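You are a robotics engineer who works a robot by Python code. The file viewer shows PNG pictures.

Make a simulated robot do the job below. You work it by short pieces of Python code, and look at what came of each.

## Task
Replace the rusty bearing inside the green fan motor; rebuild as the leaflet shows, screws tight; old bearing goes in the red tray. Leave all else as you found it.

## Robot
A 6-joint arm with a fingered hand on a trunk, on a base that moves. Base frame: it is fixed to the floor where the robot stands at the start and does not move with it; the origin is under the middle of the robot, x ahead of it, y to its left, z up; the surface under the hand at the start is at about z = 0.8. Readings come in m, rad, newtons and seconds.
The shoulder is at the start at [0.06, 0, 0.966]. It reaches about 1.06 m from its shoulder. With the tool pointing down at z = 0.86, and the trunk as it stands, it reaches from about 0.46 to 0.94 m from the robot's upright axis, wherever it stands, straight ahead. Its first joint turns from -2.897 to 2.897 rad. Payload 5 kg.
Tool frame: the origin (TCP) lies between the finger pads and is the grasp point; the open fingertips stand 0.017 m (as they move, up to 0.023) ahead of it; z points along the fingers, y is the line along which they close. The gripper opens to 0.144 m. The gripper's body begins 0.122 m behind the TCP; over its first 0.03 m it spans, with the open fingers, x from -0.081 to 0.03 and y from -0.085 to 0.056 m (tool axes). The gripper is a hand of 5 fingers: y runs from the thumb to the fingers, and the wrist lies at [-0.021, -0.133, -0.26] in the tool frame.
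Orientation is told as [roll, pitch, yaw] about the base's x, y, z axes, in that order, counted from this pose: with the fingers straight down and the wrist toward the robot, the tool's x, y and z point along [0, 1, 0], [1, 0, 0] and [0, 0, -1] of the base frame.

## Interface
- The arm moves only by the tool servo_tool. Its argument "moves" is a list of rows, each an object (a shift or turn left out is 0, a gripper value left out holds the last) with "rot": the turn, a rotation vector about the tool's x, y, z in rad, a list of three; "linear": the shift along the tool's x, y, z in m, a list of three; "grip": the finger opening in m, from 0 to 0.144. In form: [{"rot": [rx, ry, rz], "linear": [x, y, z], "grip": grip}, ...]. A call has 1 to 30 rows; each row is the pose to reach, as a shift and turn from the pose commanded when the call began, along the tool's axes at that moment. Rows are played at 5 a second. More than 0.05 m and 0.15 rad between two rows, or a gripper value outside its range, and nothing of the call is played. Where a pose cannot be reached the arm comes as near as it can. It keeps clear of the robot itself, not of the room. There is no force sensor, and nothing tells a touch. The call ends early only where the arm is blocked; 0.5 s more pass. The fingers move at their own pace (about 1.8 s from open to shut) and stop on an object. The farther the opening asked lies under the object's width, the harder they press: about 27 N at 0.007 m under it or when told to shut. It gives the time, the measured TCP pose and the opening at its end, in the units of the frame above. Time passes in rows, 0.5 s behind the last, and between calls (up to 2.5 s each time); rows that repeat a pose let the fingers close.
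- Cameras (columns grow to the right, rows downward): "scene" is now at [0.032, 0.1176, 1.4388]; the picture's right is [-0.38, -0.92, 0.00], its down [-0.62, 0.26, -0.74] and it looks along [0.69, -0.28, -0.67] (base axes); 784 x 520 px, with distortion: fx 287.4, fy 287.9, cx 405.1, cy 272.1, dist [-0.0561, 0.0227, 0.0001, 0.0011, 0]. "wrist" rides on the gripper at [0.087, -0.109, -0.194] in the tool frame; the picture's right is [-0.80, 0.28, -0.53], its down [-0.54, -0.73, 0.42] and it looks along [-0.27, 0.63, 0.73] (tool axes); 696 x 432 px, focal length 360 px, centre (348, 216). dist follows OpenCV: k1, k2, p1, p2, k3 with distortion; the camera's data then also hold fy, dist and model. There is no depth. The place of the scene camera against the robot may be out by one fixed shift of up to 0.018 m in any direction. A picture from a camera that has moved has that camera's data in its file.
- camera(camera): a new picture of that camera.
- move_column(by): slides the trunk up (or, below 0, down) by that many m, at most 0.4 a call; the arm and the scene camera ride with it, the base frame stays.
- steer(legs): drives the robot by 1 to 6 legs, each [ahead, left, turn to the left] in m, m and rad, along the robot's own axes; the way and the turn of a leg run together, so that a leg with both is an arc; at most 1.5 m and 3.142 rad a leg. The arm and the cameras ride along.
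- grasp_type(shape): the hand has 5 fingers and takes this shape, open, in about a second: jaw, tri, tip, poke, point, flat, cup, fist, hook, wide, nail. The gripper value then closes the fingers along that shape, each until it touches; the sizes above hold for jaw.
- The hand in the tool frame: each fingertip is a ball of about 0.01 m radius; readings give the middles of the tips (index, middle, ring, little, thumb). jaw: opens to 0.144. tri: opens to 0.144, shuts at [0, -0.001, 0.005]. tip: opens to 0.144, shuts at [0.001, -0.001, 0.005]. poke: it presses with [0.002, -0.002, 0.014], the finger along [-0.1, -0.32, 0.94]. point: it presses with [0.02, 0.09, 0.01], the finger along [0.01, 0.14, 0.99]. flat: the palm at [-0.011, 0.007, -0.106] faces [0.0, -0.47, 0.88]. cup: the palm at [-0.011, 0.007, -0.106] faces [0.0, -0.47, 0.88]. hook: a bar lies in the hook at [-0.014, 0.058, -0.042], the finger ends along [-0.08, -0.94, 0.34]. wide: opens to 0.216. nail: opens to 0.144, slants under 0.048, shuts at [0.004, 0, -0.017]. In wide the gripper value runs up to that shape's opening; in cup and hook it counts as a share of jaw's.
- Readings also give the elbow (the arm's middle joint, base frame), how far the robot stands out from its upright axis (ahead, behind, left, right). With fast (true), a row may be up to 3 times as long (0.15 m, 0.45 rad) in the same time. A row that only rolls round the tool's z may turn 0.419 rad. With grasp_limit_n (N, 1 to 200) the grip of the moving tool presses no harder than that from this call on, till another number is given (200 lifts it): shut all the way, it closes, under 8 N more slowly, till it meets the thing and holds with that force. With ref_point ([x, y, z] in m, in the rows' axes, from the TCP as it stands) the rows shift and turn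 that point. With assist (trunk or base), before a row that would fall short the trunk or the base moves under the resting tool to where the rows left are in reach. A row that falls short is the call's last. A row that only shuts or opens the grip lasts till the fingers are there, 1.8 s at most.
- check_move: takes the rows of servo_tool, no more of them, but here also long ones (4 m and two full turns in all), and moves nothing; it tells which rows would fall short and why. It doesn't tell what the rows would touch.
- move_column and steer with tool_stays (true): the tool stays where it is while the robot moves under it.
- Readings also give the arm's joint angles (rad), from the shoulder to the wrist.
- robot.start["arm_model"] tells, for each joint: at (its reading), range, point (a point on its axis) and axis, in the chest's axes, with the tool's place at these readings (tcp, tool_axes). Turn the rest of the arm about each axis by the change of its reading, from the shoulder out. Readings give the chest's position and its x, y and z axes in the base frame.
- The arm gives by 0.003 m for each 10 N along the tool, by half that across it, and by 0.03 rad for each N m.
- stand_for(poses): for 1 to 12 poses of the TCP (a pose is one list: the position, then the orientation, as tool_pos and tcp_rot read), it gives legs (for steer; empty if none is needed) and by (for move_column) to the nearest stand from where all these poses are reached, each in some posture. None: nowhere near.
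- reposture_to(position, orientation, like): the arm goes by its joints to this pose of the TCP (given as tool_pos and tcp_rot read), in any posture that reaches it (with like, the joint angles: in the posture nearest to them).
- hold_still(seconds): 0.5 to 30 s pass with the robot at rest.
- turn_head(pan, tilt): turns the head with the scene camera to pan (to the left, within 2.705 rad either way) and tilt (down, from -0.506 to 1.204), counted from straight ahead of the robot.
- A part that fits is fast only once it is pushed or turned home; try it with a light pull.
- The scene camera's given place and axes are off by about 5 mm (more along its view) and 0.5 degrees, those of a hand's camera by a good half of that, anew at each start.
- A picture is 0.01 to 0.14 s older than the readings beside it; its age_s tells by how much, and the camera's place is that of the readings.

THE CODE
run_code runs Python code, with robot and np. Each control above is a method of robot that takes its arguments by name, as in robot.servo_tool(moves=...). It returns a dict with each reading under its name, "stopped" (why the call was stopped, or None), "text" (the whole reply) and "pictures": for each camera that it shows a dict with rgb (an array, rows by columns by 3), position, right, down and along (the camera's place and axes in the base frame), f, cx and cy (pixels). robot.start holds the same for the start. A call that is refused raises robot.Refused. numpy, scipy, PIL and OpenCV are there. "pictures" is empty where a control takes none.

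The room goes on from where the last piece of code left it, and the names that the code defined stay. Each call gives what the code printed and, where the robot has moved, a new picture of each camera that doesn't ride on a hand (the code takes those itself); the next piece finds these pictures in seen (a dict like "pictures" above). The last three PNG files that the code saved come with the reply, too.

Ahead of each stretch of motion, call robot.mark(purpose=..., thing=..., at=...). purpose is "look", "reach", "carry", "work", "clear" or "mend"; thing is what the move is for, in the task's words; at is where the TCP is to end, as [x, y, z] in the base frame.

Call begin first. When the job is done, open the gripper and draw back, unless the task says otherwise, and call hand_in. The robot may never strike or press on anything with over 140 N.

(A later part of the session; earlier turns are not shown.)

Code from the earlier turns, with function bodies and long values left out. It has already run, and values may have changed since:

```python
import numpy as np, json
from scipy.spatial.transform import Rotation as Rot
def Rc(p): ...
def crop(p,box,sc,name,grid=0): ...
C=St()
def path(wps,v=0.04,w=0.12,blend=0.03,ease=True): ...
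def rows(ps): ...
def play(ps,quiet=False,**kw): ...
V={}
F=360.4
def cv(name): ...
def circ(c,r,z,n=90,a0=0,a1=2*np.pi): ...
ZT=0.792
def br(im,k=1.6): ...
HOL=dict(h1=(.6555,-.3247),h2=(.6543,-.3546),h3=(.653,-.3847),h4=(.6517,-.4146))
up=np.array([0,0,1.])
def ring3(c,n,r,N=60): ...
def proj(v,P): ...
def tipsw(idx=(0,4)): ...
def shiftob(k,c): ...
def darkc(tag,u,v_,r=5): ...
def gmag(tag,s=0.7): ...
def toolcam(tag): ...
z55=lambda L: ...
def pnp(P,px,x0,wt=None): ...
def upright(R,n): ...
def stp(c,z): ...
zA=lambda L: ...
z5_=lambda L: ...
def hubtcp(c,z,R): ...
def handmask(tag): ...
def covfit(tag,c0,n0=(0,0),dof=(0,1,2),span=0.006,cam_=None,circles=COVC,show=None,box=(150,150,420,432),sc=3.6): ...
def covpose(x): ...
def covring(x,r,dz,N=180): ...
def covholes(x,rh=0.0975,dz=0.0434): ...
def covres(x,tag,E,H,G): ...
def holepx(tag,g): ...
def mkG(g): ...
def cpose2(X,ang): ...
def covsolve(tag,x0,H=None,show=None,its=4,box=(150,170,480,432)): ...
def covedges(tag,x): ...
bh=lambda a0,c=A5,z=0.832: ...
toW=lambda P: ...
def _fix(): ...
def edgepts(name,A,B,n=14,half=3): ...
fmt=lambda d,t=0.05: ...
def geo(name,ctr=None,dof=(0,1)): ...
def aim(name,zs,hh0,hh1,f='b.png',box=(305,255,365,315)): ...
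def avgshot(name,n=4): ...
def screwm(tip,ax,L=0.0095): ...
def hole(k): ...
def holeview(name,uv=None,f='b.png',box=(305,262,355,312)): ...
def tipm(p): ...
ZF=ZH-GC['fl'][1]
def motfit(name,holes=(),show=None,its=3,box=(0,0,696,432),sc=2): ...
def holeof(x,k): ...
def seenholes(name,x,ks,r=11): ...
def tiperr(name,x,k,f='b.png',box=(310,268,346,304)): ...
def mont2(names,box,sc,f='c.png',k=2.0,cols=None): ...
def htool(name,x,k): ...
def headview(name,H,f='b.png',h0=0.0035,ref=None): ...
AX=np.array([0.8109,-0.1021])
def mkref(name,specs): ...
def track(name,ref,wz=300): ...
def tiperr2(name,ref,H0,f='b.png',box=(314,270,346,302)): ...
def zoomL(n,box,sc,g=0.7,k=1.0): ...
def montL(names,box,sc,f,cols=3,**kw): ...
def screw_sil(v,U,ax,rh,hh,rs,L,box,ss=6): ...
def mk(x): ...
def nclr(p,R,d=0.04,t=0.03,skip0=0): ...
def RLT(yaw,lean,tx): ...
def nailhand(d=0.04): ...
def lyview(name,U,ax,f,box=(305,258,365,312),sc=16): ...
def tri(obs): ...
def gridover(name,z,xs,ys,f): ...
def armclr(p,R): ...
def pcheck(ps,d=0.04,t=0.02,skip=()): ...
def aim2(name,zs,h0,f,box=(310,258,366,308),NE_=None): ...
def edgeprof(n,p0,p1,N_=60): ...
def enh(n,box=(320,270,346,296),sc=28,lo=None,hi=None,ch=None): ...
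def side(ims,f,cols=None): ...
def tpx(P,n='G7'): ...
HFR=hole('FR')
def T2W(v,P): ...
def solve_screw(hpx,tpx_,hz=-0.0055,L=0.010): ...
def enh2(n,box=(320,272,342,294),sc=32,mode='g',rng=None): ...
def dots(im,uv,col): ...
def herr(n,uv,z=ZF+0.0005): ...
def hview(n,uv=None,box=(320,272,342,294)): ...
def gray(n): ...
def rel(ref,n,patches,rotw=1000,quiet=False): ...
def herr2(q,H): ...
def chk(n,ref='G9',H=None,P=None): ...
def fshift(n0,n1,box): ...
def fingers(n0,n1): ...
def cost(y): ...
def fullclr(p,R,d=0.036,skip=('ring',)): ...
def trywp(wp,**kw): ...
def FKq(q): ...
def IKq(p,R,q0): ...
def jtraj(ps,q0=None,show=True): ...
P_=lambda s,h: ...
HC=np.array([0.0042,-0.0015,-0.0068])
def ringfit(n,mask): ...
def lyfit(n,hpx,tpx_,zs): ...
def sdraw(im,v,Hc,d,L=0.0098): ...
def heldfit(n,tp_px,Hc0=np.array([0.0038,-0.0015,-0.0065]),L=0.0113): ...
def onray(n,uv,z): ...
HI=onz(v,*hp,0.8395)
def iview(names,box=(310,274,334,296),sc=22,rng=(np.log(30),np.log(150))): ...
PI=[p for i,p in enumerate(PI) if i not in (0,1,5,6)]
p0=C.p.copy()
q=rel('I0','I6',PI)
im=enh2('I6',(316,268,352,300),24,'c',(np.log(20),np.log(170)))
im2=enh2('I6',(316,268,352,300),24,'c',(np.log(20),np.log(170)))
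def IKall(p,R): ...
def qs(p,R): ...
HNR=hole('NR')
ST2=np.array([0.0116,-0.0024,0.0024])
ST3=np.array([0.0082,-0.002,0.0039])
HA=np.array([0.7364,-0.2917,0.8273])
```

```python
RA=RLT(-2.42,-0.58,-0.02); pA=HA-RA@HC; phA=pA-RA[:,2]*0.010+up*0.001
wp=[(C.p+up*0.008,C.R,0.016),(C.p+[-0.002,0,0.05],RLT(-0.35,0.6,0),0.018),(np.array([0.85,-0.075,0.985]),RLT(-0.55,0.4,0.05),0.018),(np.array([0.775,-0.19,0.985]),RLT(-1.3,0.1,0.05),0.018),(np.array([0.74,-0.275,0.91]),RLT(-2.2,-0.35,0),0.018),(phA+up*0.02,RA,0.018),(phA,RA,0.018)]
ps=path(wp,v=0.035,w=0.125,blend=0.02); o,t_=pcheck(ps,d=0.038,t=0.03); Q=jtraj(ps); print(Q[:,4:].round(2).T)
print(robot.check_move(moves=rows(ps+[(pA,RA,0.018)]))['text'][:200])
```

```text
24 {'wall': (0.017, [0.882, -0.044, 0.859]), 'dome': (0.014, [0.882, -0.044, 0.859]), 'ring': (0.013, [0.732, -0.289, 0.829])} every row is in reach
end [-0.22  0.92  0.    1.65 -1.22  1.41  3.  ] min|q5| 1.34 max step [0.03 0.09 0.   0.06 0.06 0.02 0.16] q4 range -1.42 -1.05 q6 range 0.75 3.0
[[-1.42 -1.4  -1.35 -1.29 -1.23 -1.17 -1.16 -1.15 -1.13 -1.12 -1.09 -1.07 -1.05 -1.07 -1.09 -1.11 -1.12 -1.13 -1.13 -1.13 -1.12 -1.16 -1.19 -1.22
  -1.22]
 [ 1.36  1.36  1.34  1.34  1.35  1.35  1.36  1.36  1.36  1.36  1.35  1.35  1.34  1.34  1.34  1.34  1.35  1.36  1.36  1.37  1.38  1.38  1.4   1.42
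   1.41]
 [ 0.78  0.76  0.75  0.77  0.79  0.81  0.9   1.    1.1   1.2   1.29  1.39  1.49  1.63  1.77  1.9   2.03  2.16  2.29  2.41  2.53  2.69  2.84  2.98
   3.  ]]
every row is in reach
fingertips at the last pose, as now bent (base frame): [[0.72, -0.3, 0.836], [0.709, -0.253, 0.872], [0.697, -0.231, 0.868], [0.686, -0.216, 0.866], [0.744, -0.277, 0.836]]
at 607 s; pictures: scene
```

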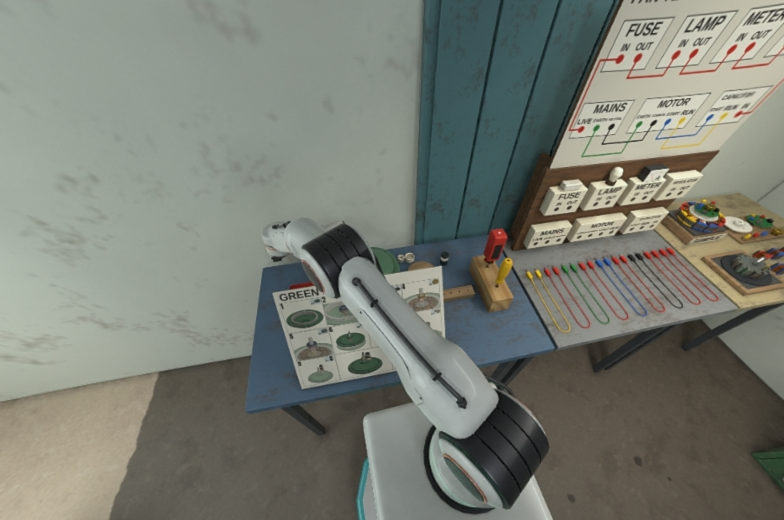

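```python
RA=RLT(-2.40,-0.54,-0.02); pA=HA-RA@HC; phA=pA-RA[:,2]*0.010+up*0.001
wp[-2:]=[(phA+up*0.02,RA,0.018),(phA,RA,0.018)]
ps=path(wp,v=0.035,w=0.125,blend=0.02); ps=[(C.p+up*0.004,C.R,0.014)]+ps; o,t_=pcheck(ps,d=0.038,t=0.03); Q=jtraj(ps)
assert min(x[0] for x in o.values())>0.004 and 'every row' in t_
robot.mark(purpose='reach',thing='screw lying on the wooden ring',at=pA.tolist())
play(ps,grasp_limit_n=5); avgshot('J0',6)
side([enh2('J0',(300,265,350,310),18,'c',(np.log(18),np.log(200)))],'a.png'); br(crop(V['J0'],(0,0,696,432),2,None,50),1.3).save('b.png')
```

```text
24 {'wall': (0.017, [0.883, -0.044, 0.846]), 'dome': (0.003, [0.883, -0.044, 0.846]), 'ring': (0.013, [0.732, -0.289, 0.829])} every row is in reach
end [-0.21  0.9   0.    1.66 -1.2   1.39  2.95] min|q5| 1.34 max step [0.03 0.1  0.   0.07 0.06 0.02 0.17] q4 range -1.42 -1.06 q6 range 0.75 2.95
Traceback (most recent call last):
  File "code453", line 4, in <module>
    assert min(x[0] for x in o.values())>0.004 and 'every row' in t_
           ^^^^^^^^^^^^^^^^^^^^^^^^^^^^^^^^^^^^^^^^^^^^^^^^^^^^^^^^^
AssertionError
at 607 s; pictures: scene
```

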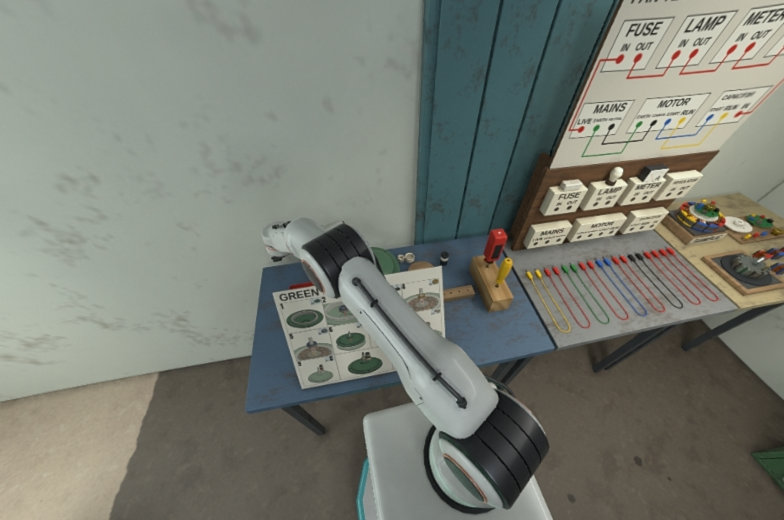

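```python
robot.mark(purpose='reach',thing='screw lying on the wooden ring',at=pA.tolist())
play(ps,grasp_limit_n=5); avgshot('J0',6)
side([enh2('J0',(300,265,350,310),18,'c',(np.log(18),np.log(200)))],'a.png'); br(crop(V['J0'],(0,0,696,432),2,None,50),1.3).save('b.png')
```

```text
t 612.7 pos [ 0.7323 -0.2898  0.8309] rot [0.544, -0.019, -2.411] w 0.0146 err mm [ 0.5 -1.   2. ] mrad [-4.1 -1.2 -0.6]
at 613 s; pictures: scene, a.png, b.png
```

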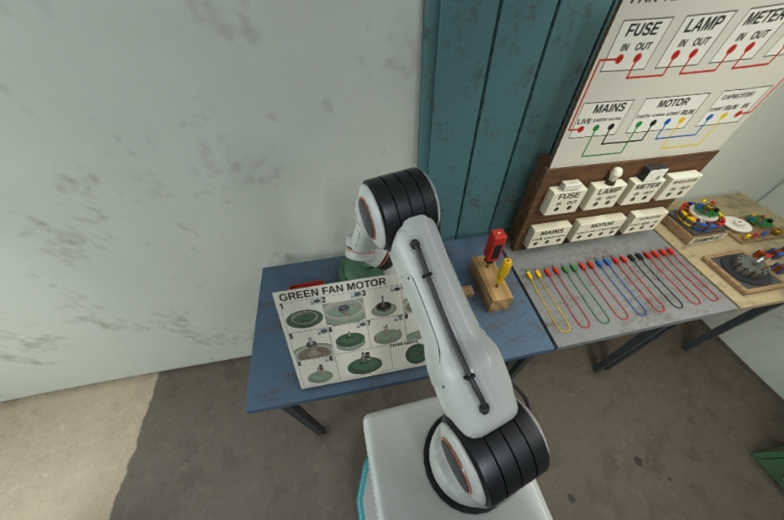

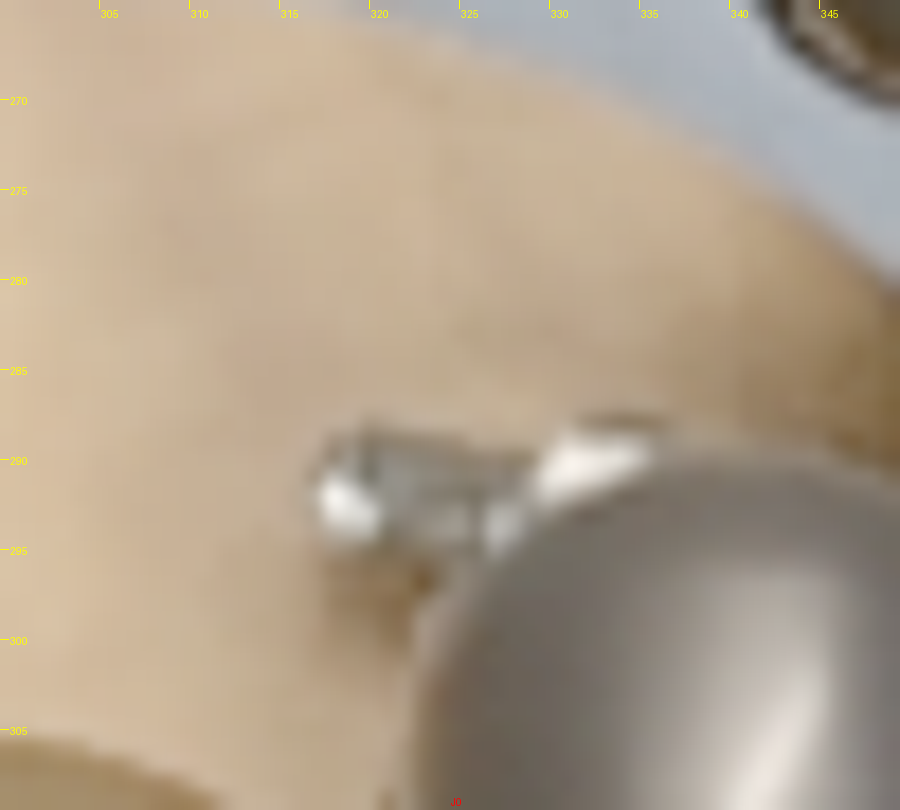

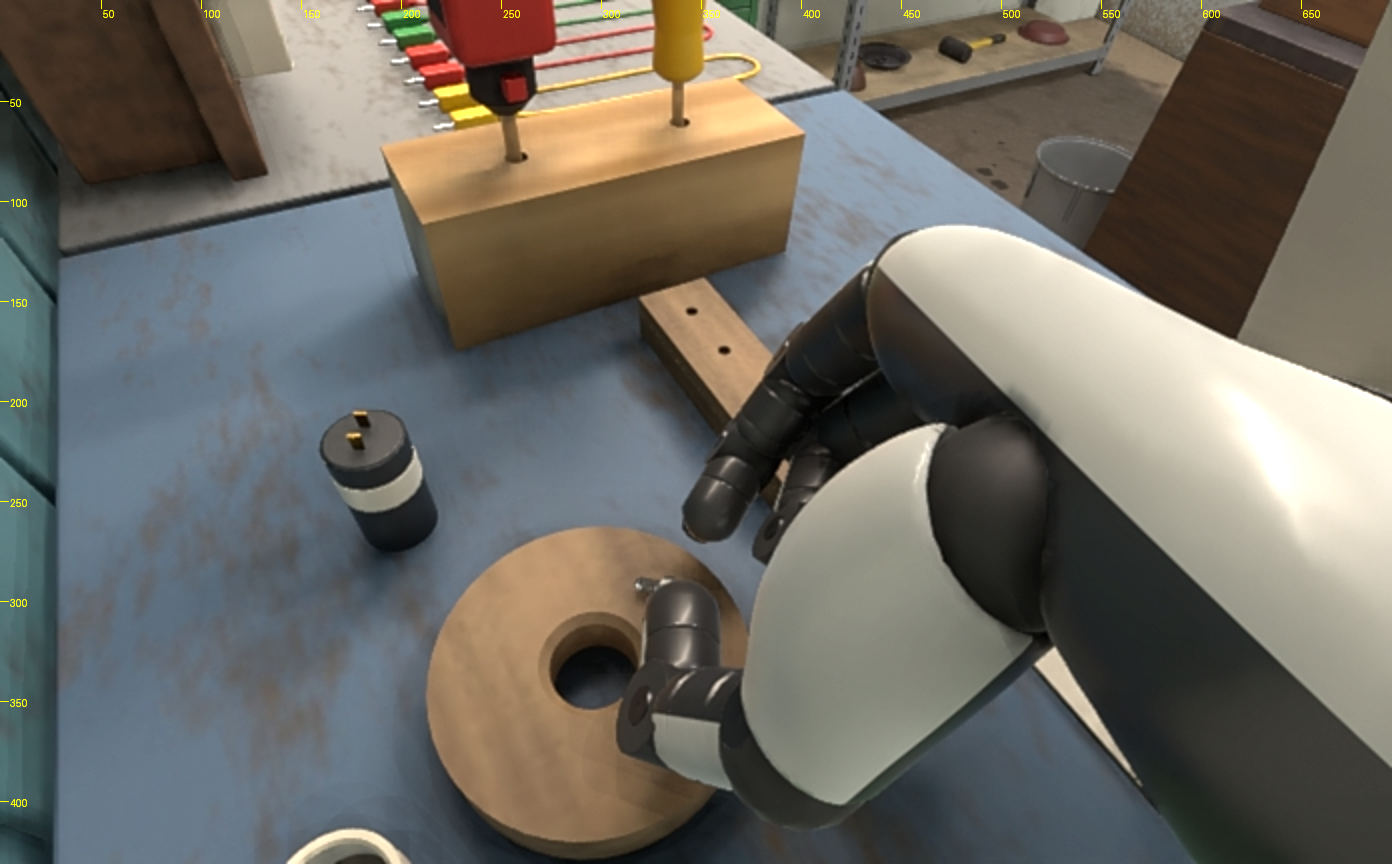

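```python
xr=ringfit('J0',lambda u,w:((u<338)&(w<390))); v=cv('J0')
Hc,dA=lyfit('J0',(333.6,294.4),(318.4,291.4),xr[2]); print((v['tR'].T@(Hc-v['tp'])*1000).round(1),v['tR'].T@dA)
side([sdraw(enh2('J0',(312,278,348,306),22,'c',(np.log(30),np.log(220))),v,Hc,dA)],'b.png')
e=Hc-(v['tp']+v['tR']@HC); p1=C.p+e-up*0.0005; print(e*1000)
play([(C.p+e*[.7,.7,0.4],C.R,0.018),(C.p+e*[1,1,0.8],C.R,0.018),(p1,C.R,0.018)],grasp_limit_n=5); avgshot('J1',6); tipsw()
xr=ringfit('J1',lambda u,w:((u<338)&(w<390))); v=cv('J1'); Hp=v['tp']+v['tR']@HC; print('pinch over ring',(Hp[2]-xr[2])*1000)
side([sdraw(enh2('J1',(316,268,352,300),24,'c',(np.log(18),np.log(200))),v,Hp,dA)],'a.png')
br(crop(V['J0'],(205,0,305,90),10,None,10),1.5).save('c.png')
```

```text
J0 ring [ 0.7676 -0.2841  0.822 ] 93 rms 0.12
head [ 0.7363 -0.2917  0.8269] tip [ 0.7432 -0.2998  0.8245] len 11.0 yaw -2.43
[ 0.6 -2.8  5. ] [0.7218 0.0167 0.6919]
[  2.8125  -1.4882 -11.9756]
t 613.7 pos [ 0.7362 -0.2911  0.8177] rot [0.539, -0.017, -2.409] w 0.0147 err mm [ 1.6 -0.8  1.3] mrad [0.9 0.6 1.3] 
tips [[719.4, -300.3, 833.2], [746.2, -272.2, 834.4]] tool [[4.0, 18.9, -15.3], [2.4, -19.8, -18.4]]
J1 ring [ 0.768  -0.2841  0.8223] 94 rms 0.12
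pinch over ring 4.421515745215987
at 614 s; pictures: scene, b.png, a.png, c.png
```

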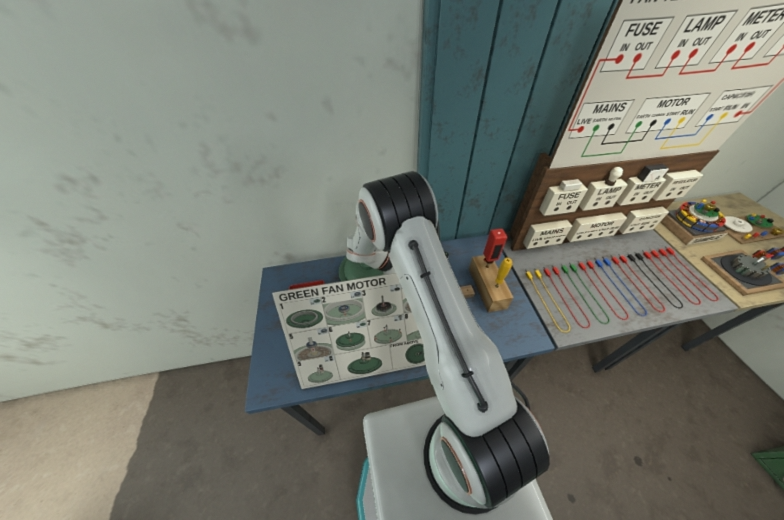

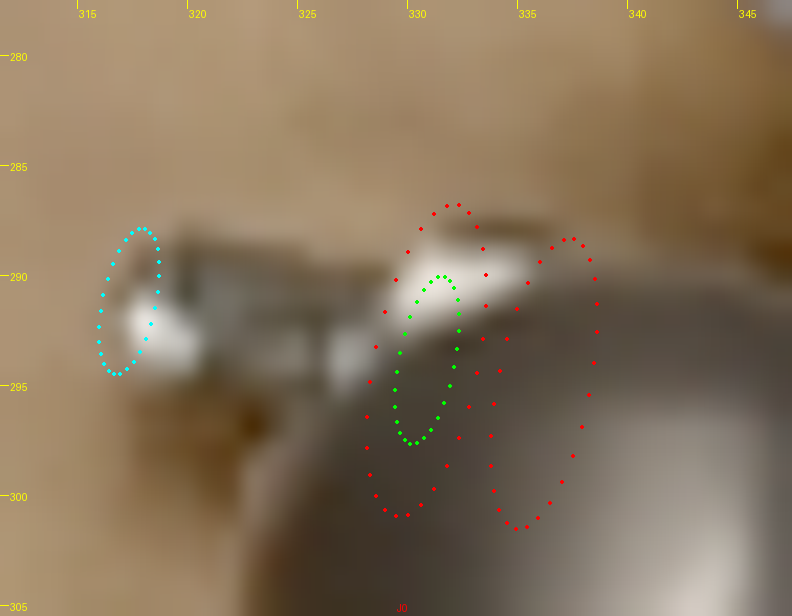

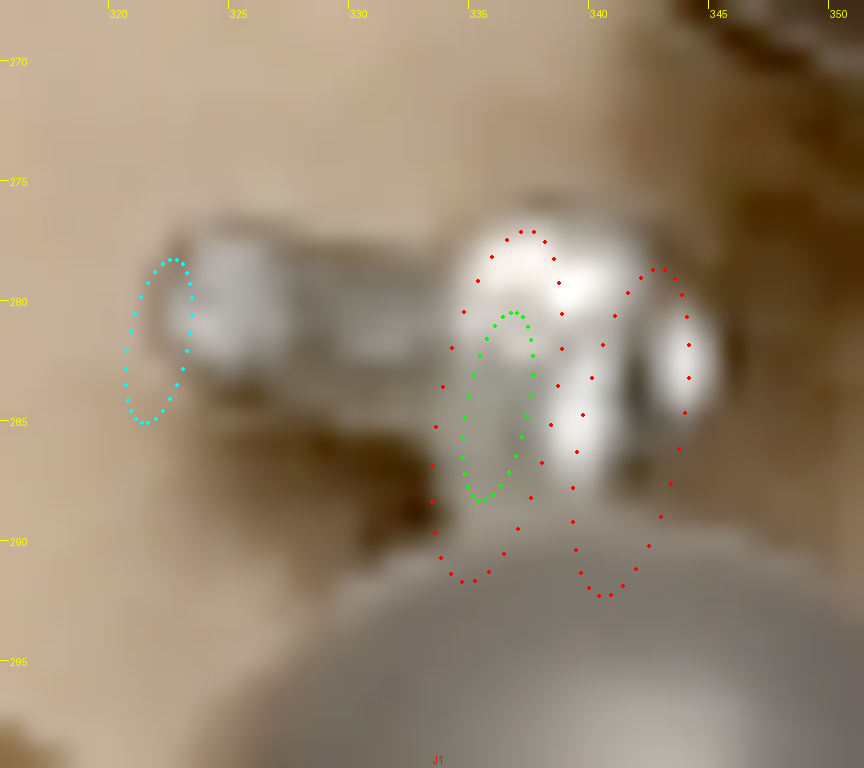

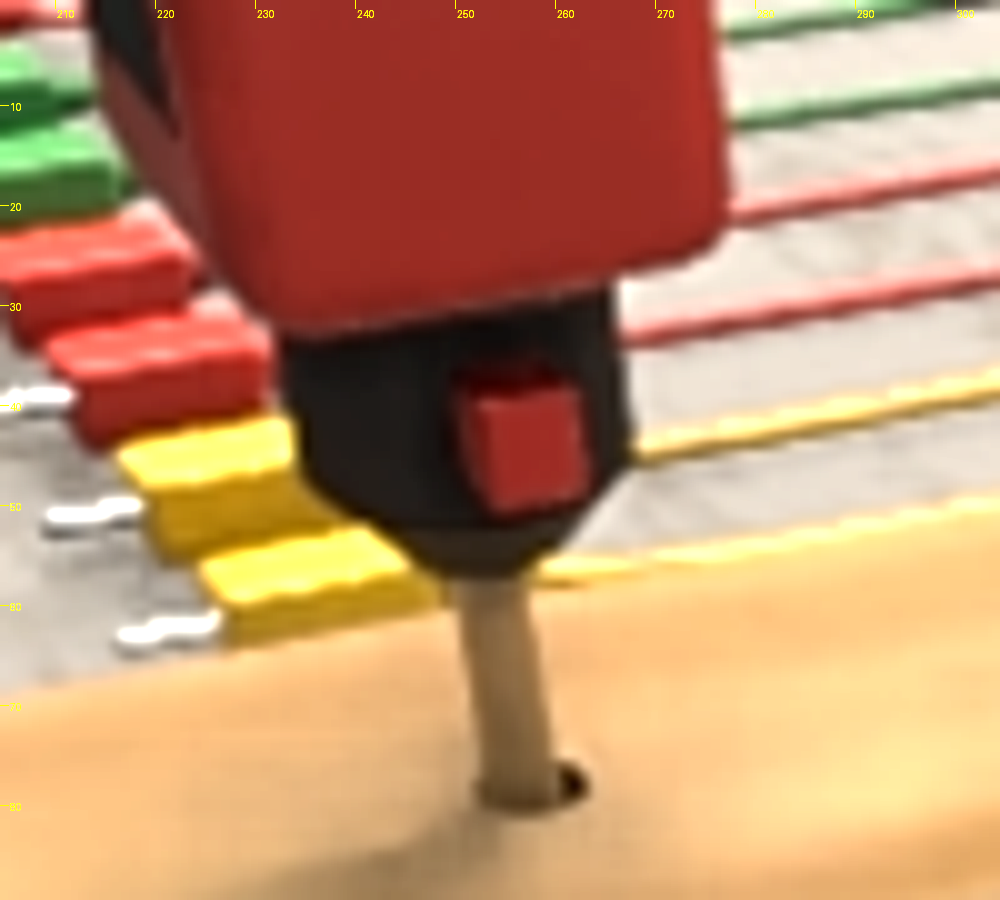

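```python
ly=np.r_[C.R[:2,1]/np.linalg.norm(C.R[:2,1]),0]; p1=C.p+ly*0.0005
play([(p1,C.R,0.018),(p1,C.R,0.0)],grasp_limit_n=5); avgshot('J2',4); tipsw()
robot.mark(purpose='carry',thing='screw to the near right hole',at=(HNR+up*0.005).tolist())
play([(p1+up*0.004,C.R,0.0),(p1+up*0.010,C.R,0.0),(p1+up*0.018,C.R,0.0)],grasp_limit_n=5); avgshot('J3',10); tipsw()
side([enh2(n,(314,266,350,300),20,'c',(np.log(18),np.log(200))) for n in ('J2','J3')],'a.png')
RN=RLT(-3.8,0.64,-0.03); pN=HNR-RN@ST2
wp=[(C.p+[0,0.005,0.025],RLT(-2.45,-0.4,0),0),(np.array([0.728,-0.24,0.885]),RLT(-3.0,0.15,0),0),(pN+[-0.004,-0.008,0.035],RLT(-3.7,0.58,-0.03),0),(pN+up*0.02,RN,0),(pN+up*0.009,RN,0)]
ps=path(wp,v=0.02,w=0.11,blend=0.012); o,t_=pcheck(ps,d=0.022,t=0.03); Q=jtraj(ps)
```

```text
t 615.0 pos [ 0.7346 -0.2916  0.8177] rot [0.539, -0.017, -2.409] w 0.0013 err mm [ 0.4 -1.   1.3] mrad [0.9 0.6 1.3] 
tips [[725.6, -294.6, 834.5], [740.2, -277.3, 834.1]] tool [[5.3, 9.0, -16.2], [2.6, -13.5, -17.8]]
t 616.1 pos [ 0.736  -0.2912  0.837 ] rot [0.539, -0.017, -2.407] w 0.0012 err mm [ 1.8 -0.6  2.6] mrad [0.9 0.6 3.3] 
tips [[727.0, -294.2, 853.8], [741.6, -276.8, 853.4]] tool [[5.3, 9.0, -16.2], [2.6, -13.5, -17.8]]
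19 {'ring': (0.028, [0.734, -0.289, 0.843]), 'dome': (0.015, [0.742, -0.16, 0.857])} every row is in reach
end [0.25 0.92 0.   1.5  0.28 1.62 2.41] min|q5| 1.40 max step [0.03 0.03 0.   0.06 0.13 0.09 0.15] q4 range -1.2 0.28 q6 range 2.23 2.93
at 616 s; pictures: scene, a.png
```

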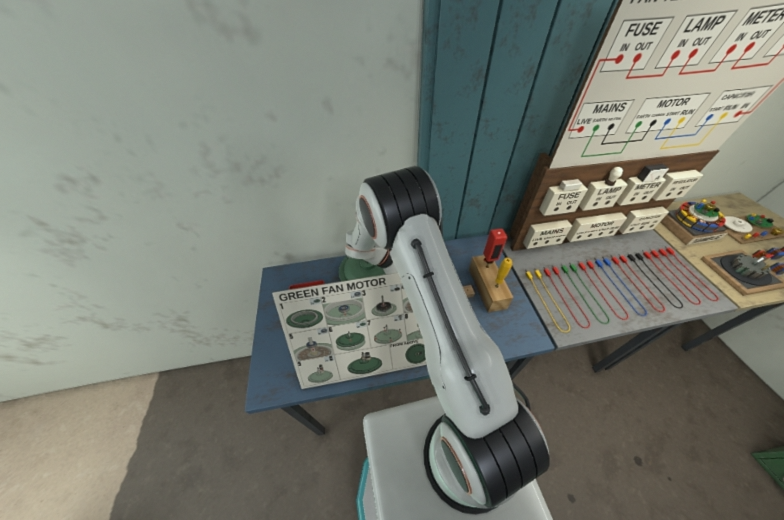

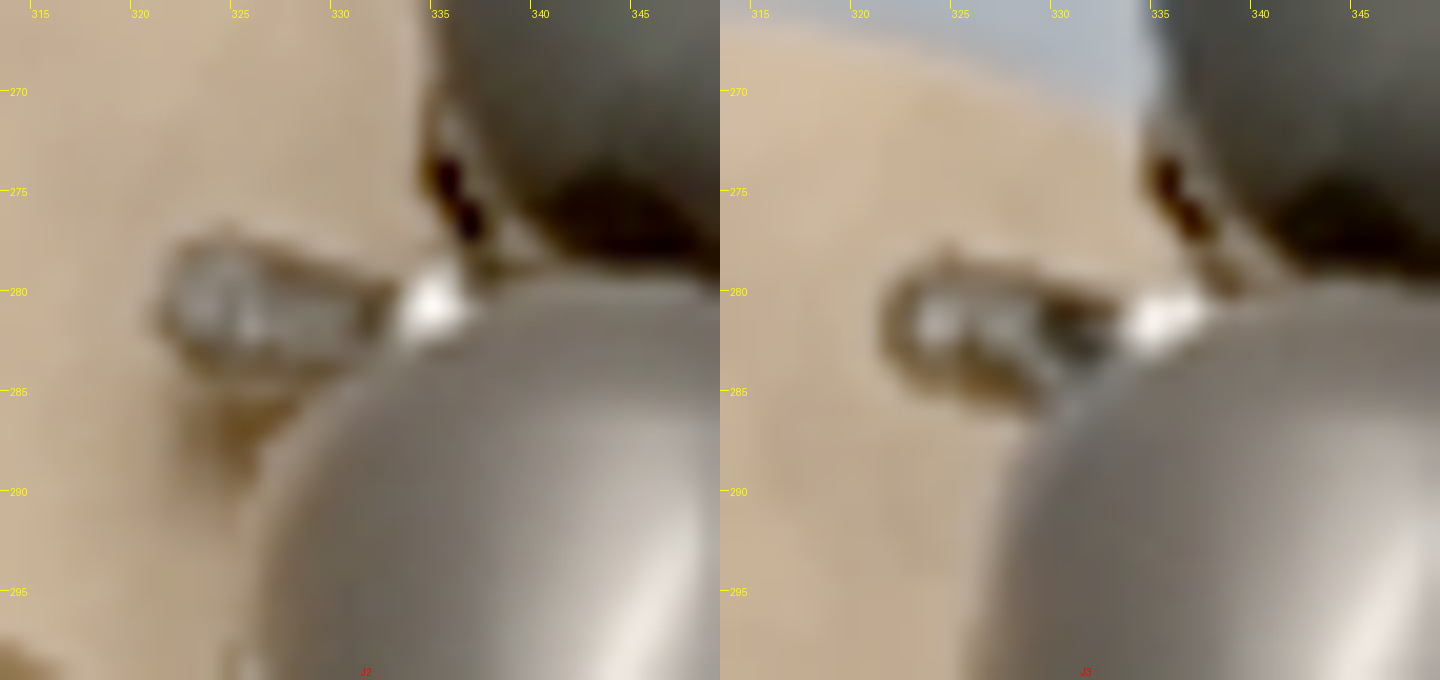

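```python
RN=RLT(-3.8,0.68,-0.03); pN=HNR-RN@ST2
wp=[(C.p+[0,0.005,0.025],RLT(-2.45,-0.4,0),0),(np.array([0.728,-0.24,0.885]),RLT(-3.0,0.15,0),0),(pN+[-0.004,-0.008,0.035],RLT(-3.7,0.6,-0.03),0),(pN+up*0.02,RN,0),(pN+up*0.008,RN,0)]
ps=path(wp,v=0.02,w=0.11,blend=0.012); o,t_=pcheck(ps,d=0.022,t=0.03); assert 'every row' in t_ and min(x[0] for x in o.values())>0.008
play(ps,grasp_limit_n=5); avgshot('J4',10); tipsw()
side([enh2(n,(302,270,342,304),18,'c',(np.log(18),np.log(200))) for n in ('J3','J4')],'a.png'); br(crop(V['J4'],(0,0,696,432),2,None,50),1.3).save('b.png')
```

```text
19 {'ring': (0.028, [0.734, -0.289, 0.844]), 'dome': (0.015, [0.742, -0.16, 0.856])} every row is in reach
t 620.8 pos [ 0.7418 -0.1614  0.8578] rot [-0.678, -0.026, 2.507] w 0.0009 err mm [ 0.2 -0.9  1.9] mrad [-0.2  3.5  5. ] 
tips [[726.3, -167.7, 867.3], [745.1, -180.2, 869.7]] tool [[5.3, 9.0, -16.2], [2.6, -13.5, -17.8]]
at 621 s; pictures: scene, a.png, b.png
```

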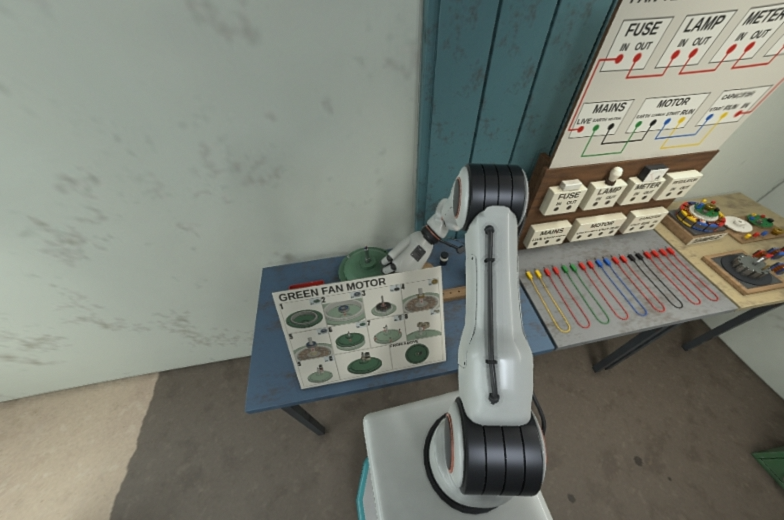

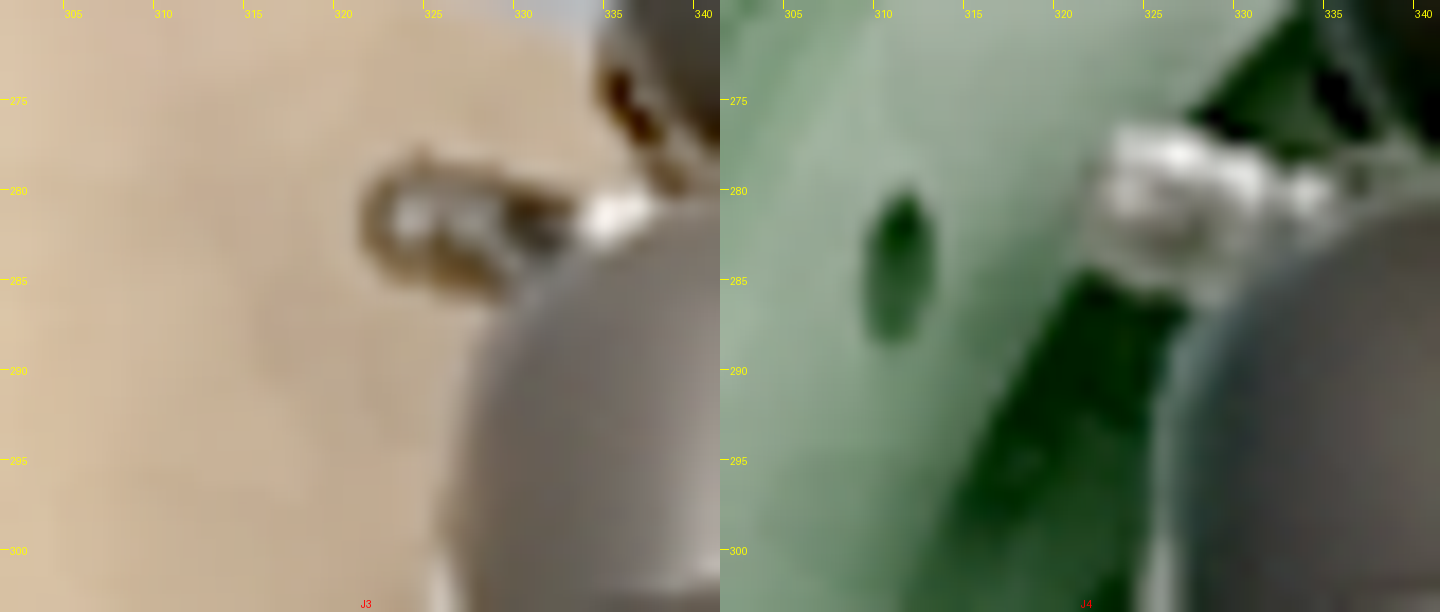

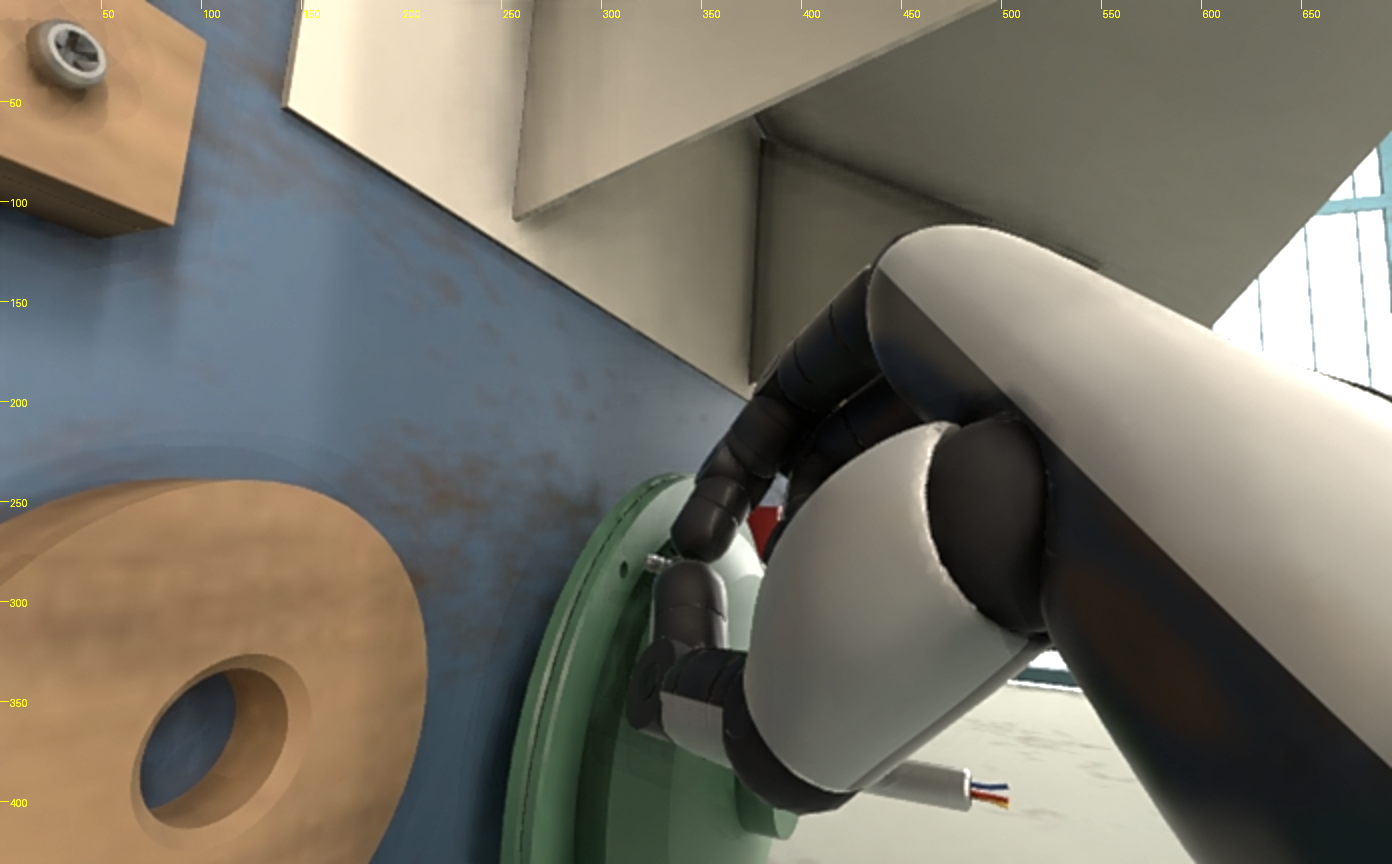

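```python
def raywd(n,uv):
    v=cv(n); d=Rc(v)@np.array([(uv[0]-347.5)/F,(uv[1]-215.5)/F,1]); return v['position'],d/np.linalg.norm(d)
RW=np.array([0.7675,-0.284,0.8222]); rays=[]
xrJ=ringfit('J4',lambda u,w:(u>60)&(u<230)&(w<428)&~((u<125)&(w<260)))
for n,uv,msk in (('H11',darkc('H11',203.5,200,7),lambda u,w:((u<340)&(w<395))),('H4',darkc('H4',212.5,125,9),lambda u,w:(u<325)&(u>235)),('G8',darkc('G8',83,195,11),lambda u,w:(u>110)&(w<425))):
    x=ringfit(n,msk); o,d=raywd(n,uv); rays.append((o-x+RW,d)); print(n,np.round(uv,1),(o+d*(ZF-(RW-x)[2]-o[2])/d[2]-x+RW).round(4))
hp=(311.4,284.3); o,d=raywd('J4',hp); rays.append((o-xrJ+RW,d))
A_=sum(np.eye(3)-np.outer(d,d) for o,d in rays); b_=sum((np.eye(3)-np.outer(d,d))@o for o,d in rays); Hw=np.linalg.solve(A_,b_); print('hole',Hw,[round(np.linalg.norm(np.cross(Hw-o,d))*1000,2) for o,d in rays])
o,d=raywd('J4',hp); HJ=o+d*((Hw+xrJ-RW-o)@d); print('in this picture',HJ)
v=cv('J4'); STIP=onray('J4',(322.8,280.7),0.0010); SD=STIP-np.array([0.004,-0.0012,-0.0069]); print(STIP,np.linalg.norm(SD)); SD/=np.linalg.norm(SD); print(v['tR']@SD, (HJ-T2W(v,STIP)[0])*1000, d)
ims=[enh2('J4',(304,270,340,296),22,m,r_) for m,r_ in (('c',(np.log(40),np.log(200))),('g',None))]
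for im in ims: dots(im,tpx(ring3(STIP,SD,.0023,24),'J4'),(0,255,255)); dots(im,proj(v,circ(HJ[:2],.0029,HJ[2],24)),(255,0,0))
side(ims,'a.png',2)
```

```text
J4 ring [ 0.7672 -0.2835  0.8207] 74 rms 0.08
H11 ring [ 0.7674 -0.2839  0.8226] 92 rms 0.09
H11 [203.3 200.2] [ 0.7394 -0.1653  0.8387]
H4 ring [ 0.7678 -0.2843  0.8222] 87 rms 0.21
H4 [213.1 124.3] [ 0.7412 -0.1654  0.8387]
G8 ring [ 0.7672 -0.2845  0.8225] 103 rms 0.11
G8 [ 82.8 195.4] [ 0.7399 -0.1667  0.8387]
hole [ 0.7394 -0.1674  0.8408] [0.13, 0.44, 0.11, 0.36]
in this picture [ 0.7388 -0.1669  0.8391]
[ 0.0126 -0.0005  0.001 ] 0.011696962087088305
[-0.1534 -0.0715 -0.9856] [ 3.0116  2.036  -9.2393] [ 0.075   0.8799 -0.4693]
at 621 s; pictures: a.png
```

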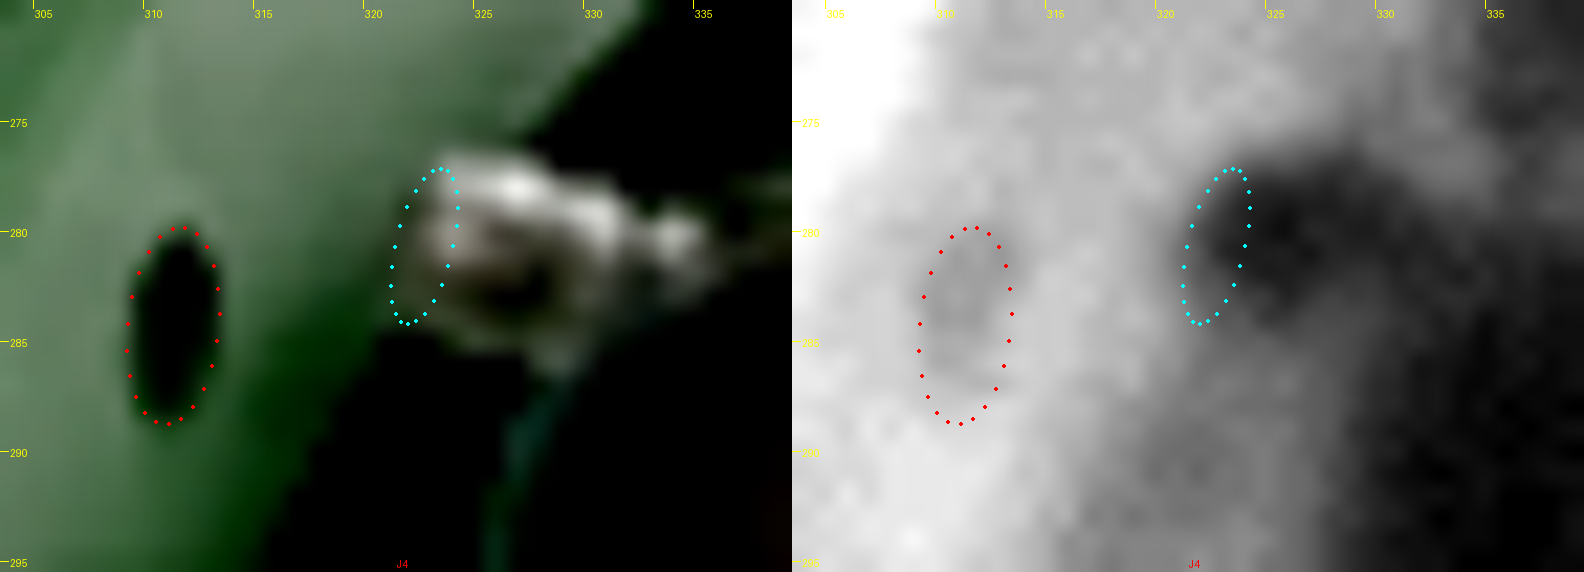

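```python
R2=Rot.from_rotvec([0.02,-0.13,0]).as_matrix()@C.R; e=HJ-T2W(v,STIP)[0]; T2=C.p+C.R@STIP+e+up*0.0027; p2=T2-R2@STIP
R1=Rot.from_rotvec([0.01,-0.07,0]).as_matrix()@C.R
ps=[(C.p+C.R@STIP+e*[.6,.6,.3]-R1@STIP,R1,0),(T2+up*0.0015-R2@STIP,R2,0),(p2,R2,0)]
o,t_=pcheck(ps+[(p2-up*0.007,R2,0)],d=0.03,t=0.04); assert 'every row' in t_ and min(x[0] for k,x in o.items() if k!='dome')>0.01
play(ps,grasp_limit_n=5); avgshot('J5',10)
iview(['J4','J5'],(308,270,336,296),20,(np.log(30),np.log(200)))
xr5=ringfit('J5',lambda u,w:(u>60)&(u<230)&(w<428)&~((u<125)&(w<260))); v=cv('J5'); H5=HJ-xrJ+xr5; print(proj(v,H5),(H5-T2W(v,STIP)[0])*1000); br(crop(V['J5'],(0,0,696,432),2,None,50),1.3).save('b.png')
```

```text
4 {'dome': (0.002, [0.743, -0.159, 0.843])} every row is in reach
Traceback (most recent call last):
  File "code459", line 4, in <module>
    o,t_=pcheck(ps+[(p2-up*0.007,R2,0)],d=0.03,t=0.04); assert 'every row' in t_ and min(x[0] for k,x in o.items() if k!='dome')>0.01
                                                                                     ~~~^^^^^^^^^^^^^^^^^^^^^^^^^^^^^^^^^^^^^^^^
ValueError: min() iterable argument is empty
at 621 s; pictures: scene
```

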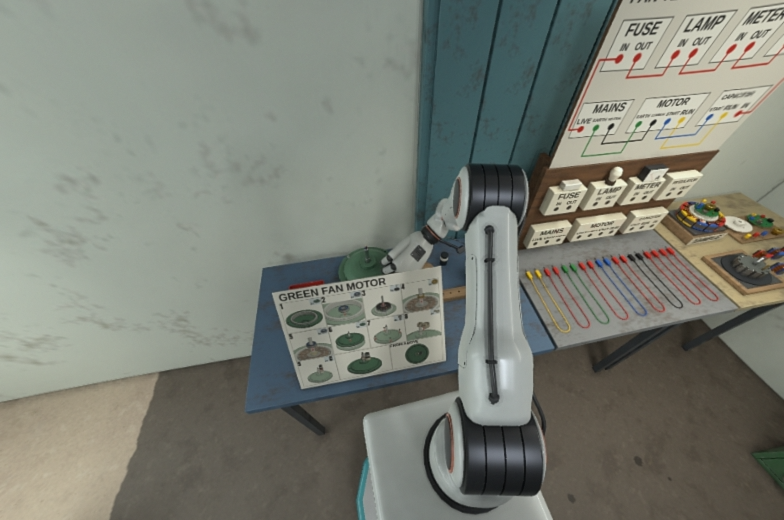

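```python
play(ps,grasp_limit_n=5); avgshot('J5',10)
iview(['J4','J5'],(308,270,336,296),20,(np.log(30),np.log(200)))
xr5=ringfit('J5',lambda u,w:(u>60)&(u<230)&(w<428)&~((u<125)&(w<260))); v=cv('J5'); H5=HJ-xrJ+xr5; print(proj(v,H5),(H5-T2W(v,STIP)[0])*1000); br(crop(V['J5'],(0,0,696,432),2,None,50),1.3).save('b.png')
```

```text
t 621.7 pos [ 0.7459 -0.1593  0.8511] rot [-0.772, 0.067, 2.498] w 0.0009 err mm [ 2.5 -0.7  1. ] mrad [-0.3  2.8 -2. ] 
J5 ring [ 0.7673 -0.2845  0.821 ] 82 rms 0.20
[[319.4622 277.9089]] [-1.4186 -0.8816 -2.2535]
at 622 s; pictures: scene, a.png, b.png
```

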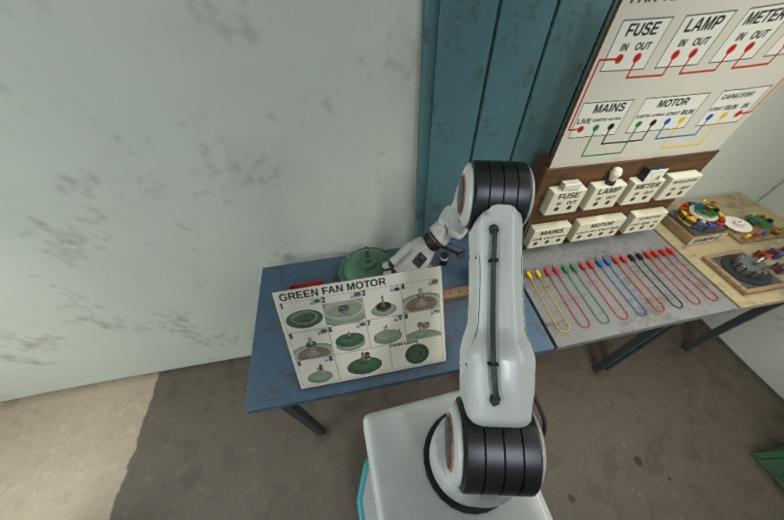

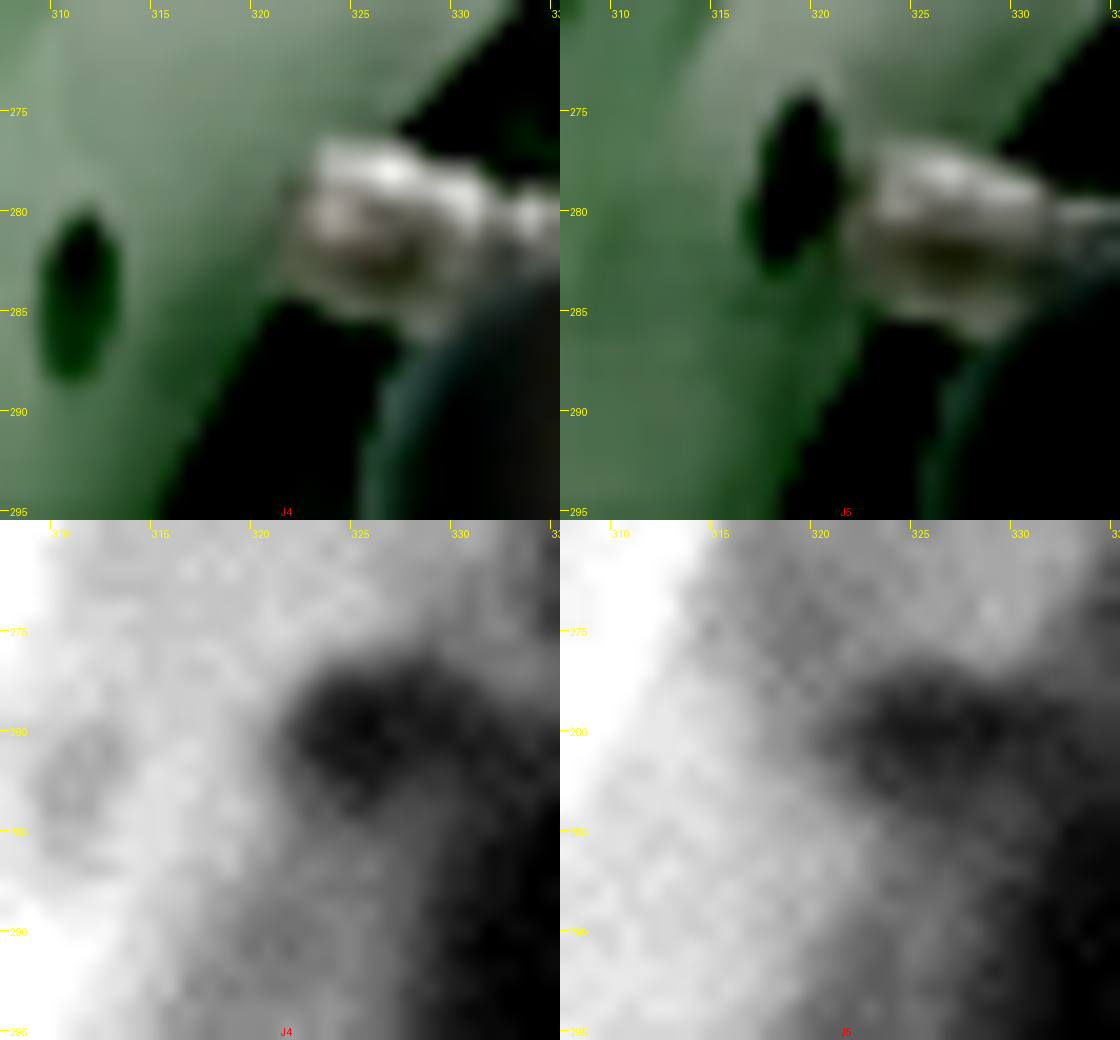

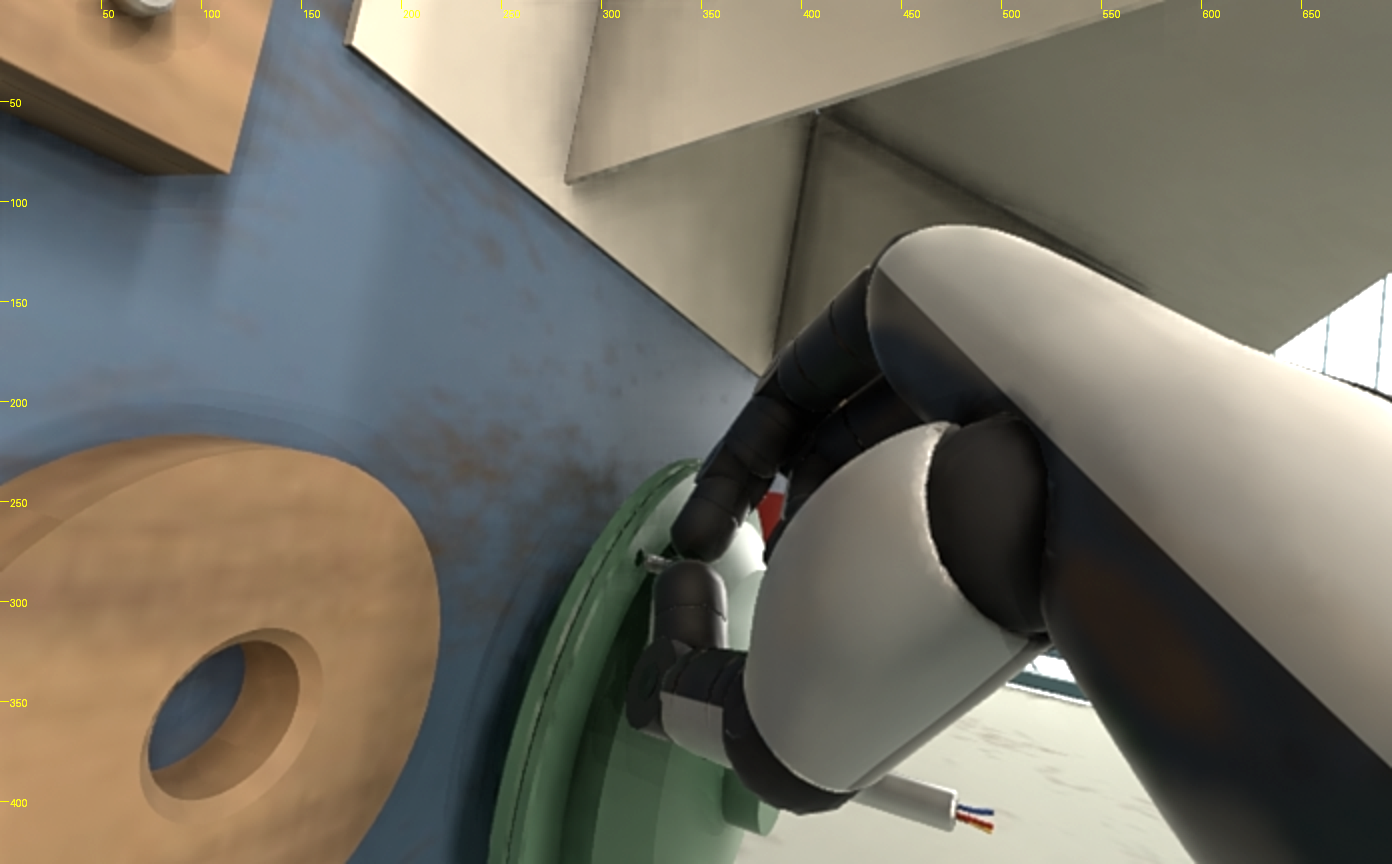

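```python
o,d=raywd('J5',(319.1,278.7)); HJ5=o+d*((H5-o)@d); e=HJ5-T2W(v,STIP)[0]; print(e*1000)
PJ=[(120,84,0.82,9),(174,22,ZT,9),(283,90,0.81,8),(140,314,0.822,9),(72,380,.822,9),(120,330,.81,8),(218,310,.822,8),(130,223,.822,8),(195,255,.822,8),(205,380,.822,8),(250,400,.83,8),(285,312,.83,8),(340,231,.835,7),(378,413,.875,6),(485,410,.95,9),(232,232,ZT,14)]
p1=C.p+e+up*0.0004
play([(C.p+e*[1,1,0.35],C.R,0),(p1,C.R,0)],grasp_limit_n=5); avgshot('J6',10)
q=rel('J5','J6',PJ); e=herr2(q,HJ5); print('tip shift',fshift('J5','J6',(324,275,331,287))); fingers('J5','J6'); iview(['J5','J6'],(310,270,336,294),22,(np.log(25),np.log(180)))
```

```text
[-0.891  -1.0035 -2.3598]
t 622.5 pos [ 0.744  -0.1602  0.8497] rot [-0.772, 0.067, 2.498] w 0.0009 err mm [ 1.5 -0.6  1.5] mrad [-0.3  2.8 -2. ] 
J6 corr mm [-0.71  0.55 -0.17] mrad [0.6 4.3 2.6] patch res [0.12, 0.2, 0.39, 0.12, 0.18, 0.22, 0.18, 0.17, 0.1, 0.13, 0.33, 0.3, 1.07, 0.16, 0.5, 0.21]
hole px [321.51 281.68] tip px [322.8 280.7] hole-tip [ 0.7  -0.63 -0.5 ]
tip shift [0.08 0.08]
J5 J6 index [ 0.11 -0.08] thumb [-0.01 -0.04]
at 623 s; pictures: scene, a.png
```

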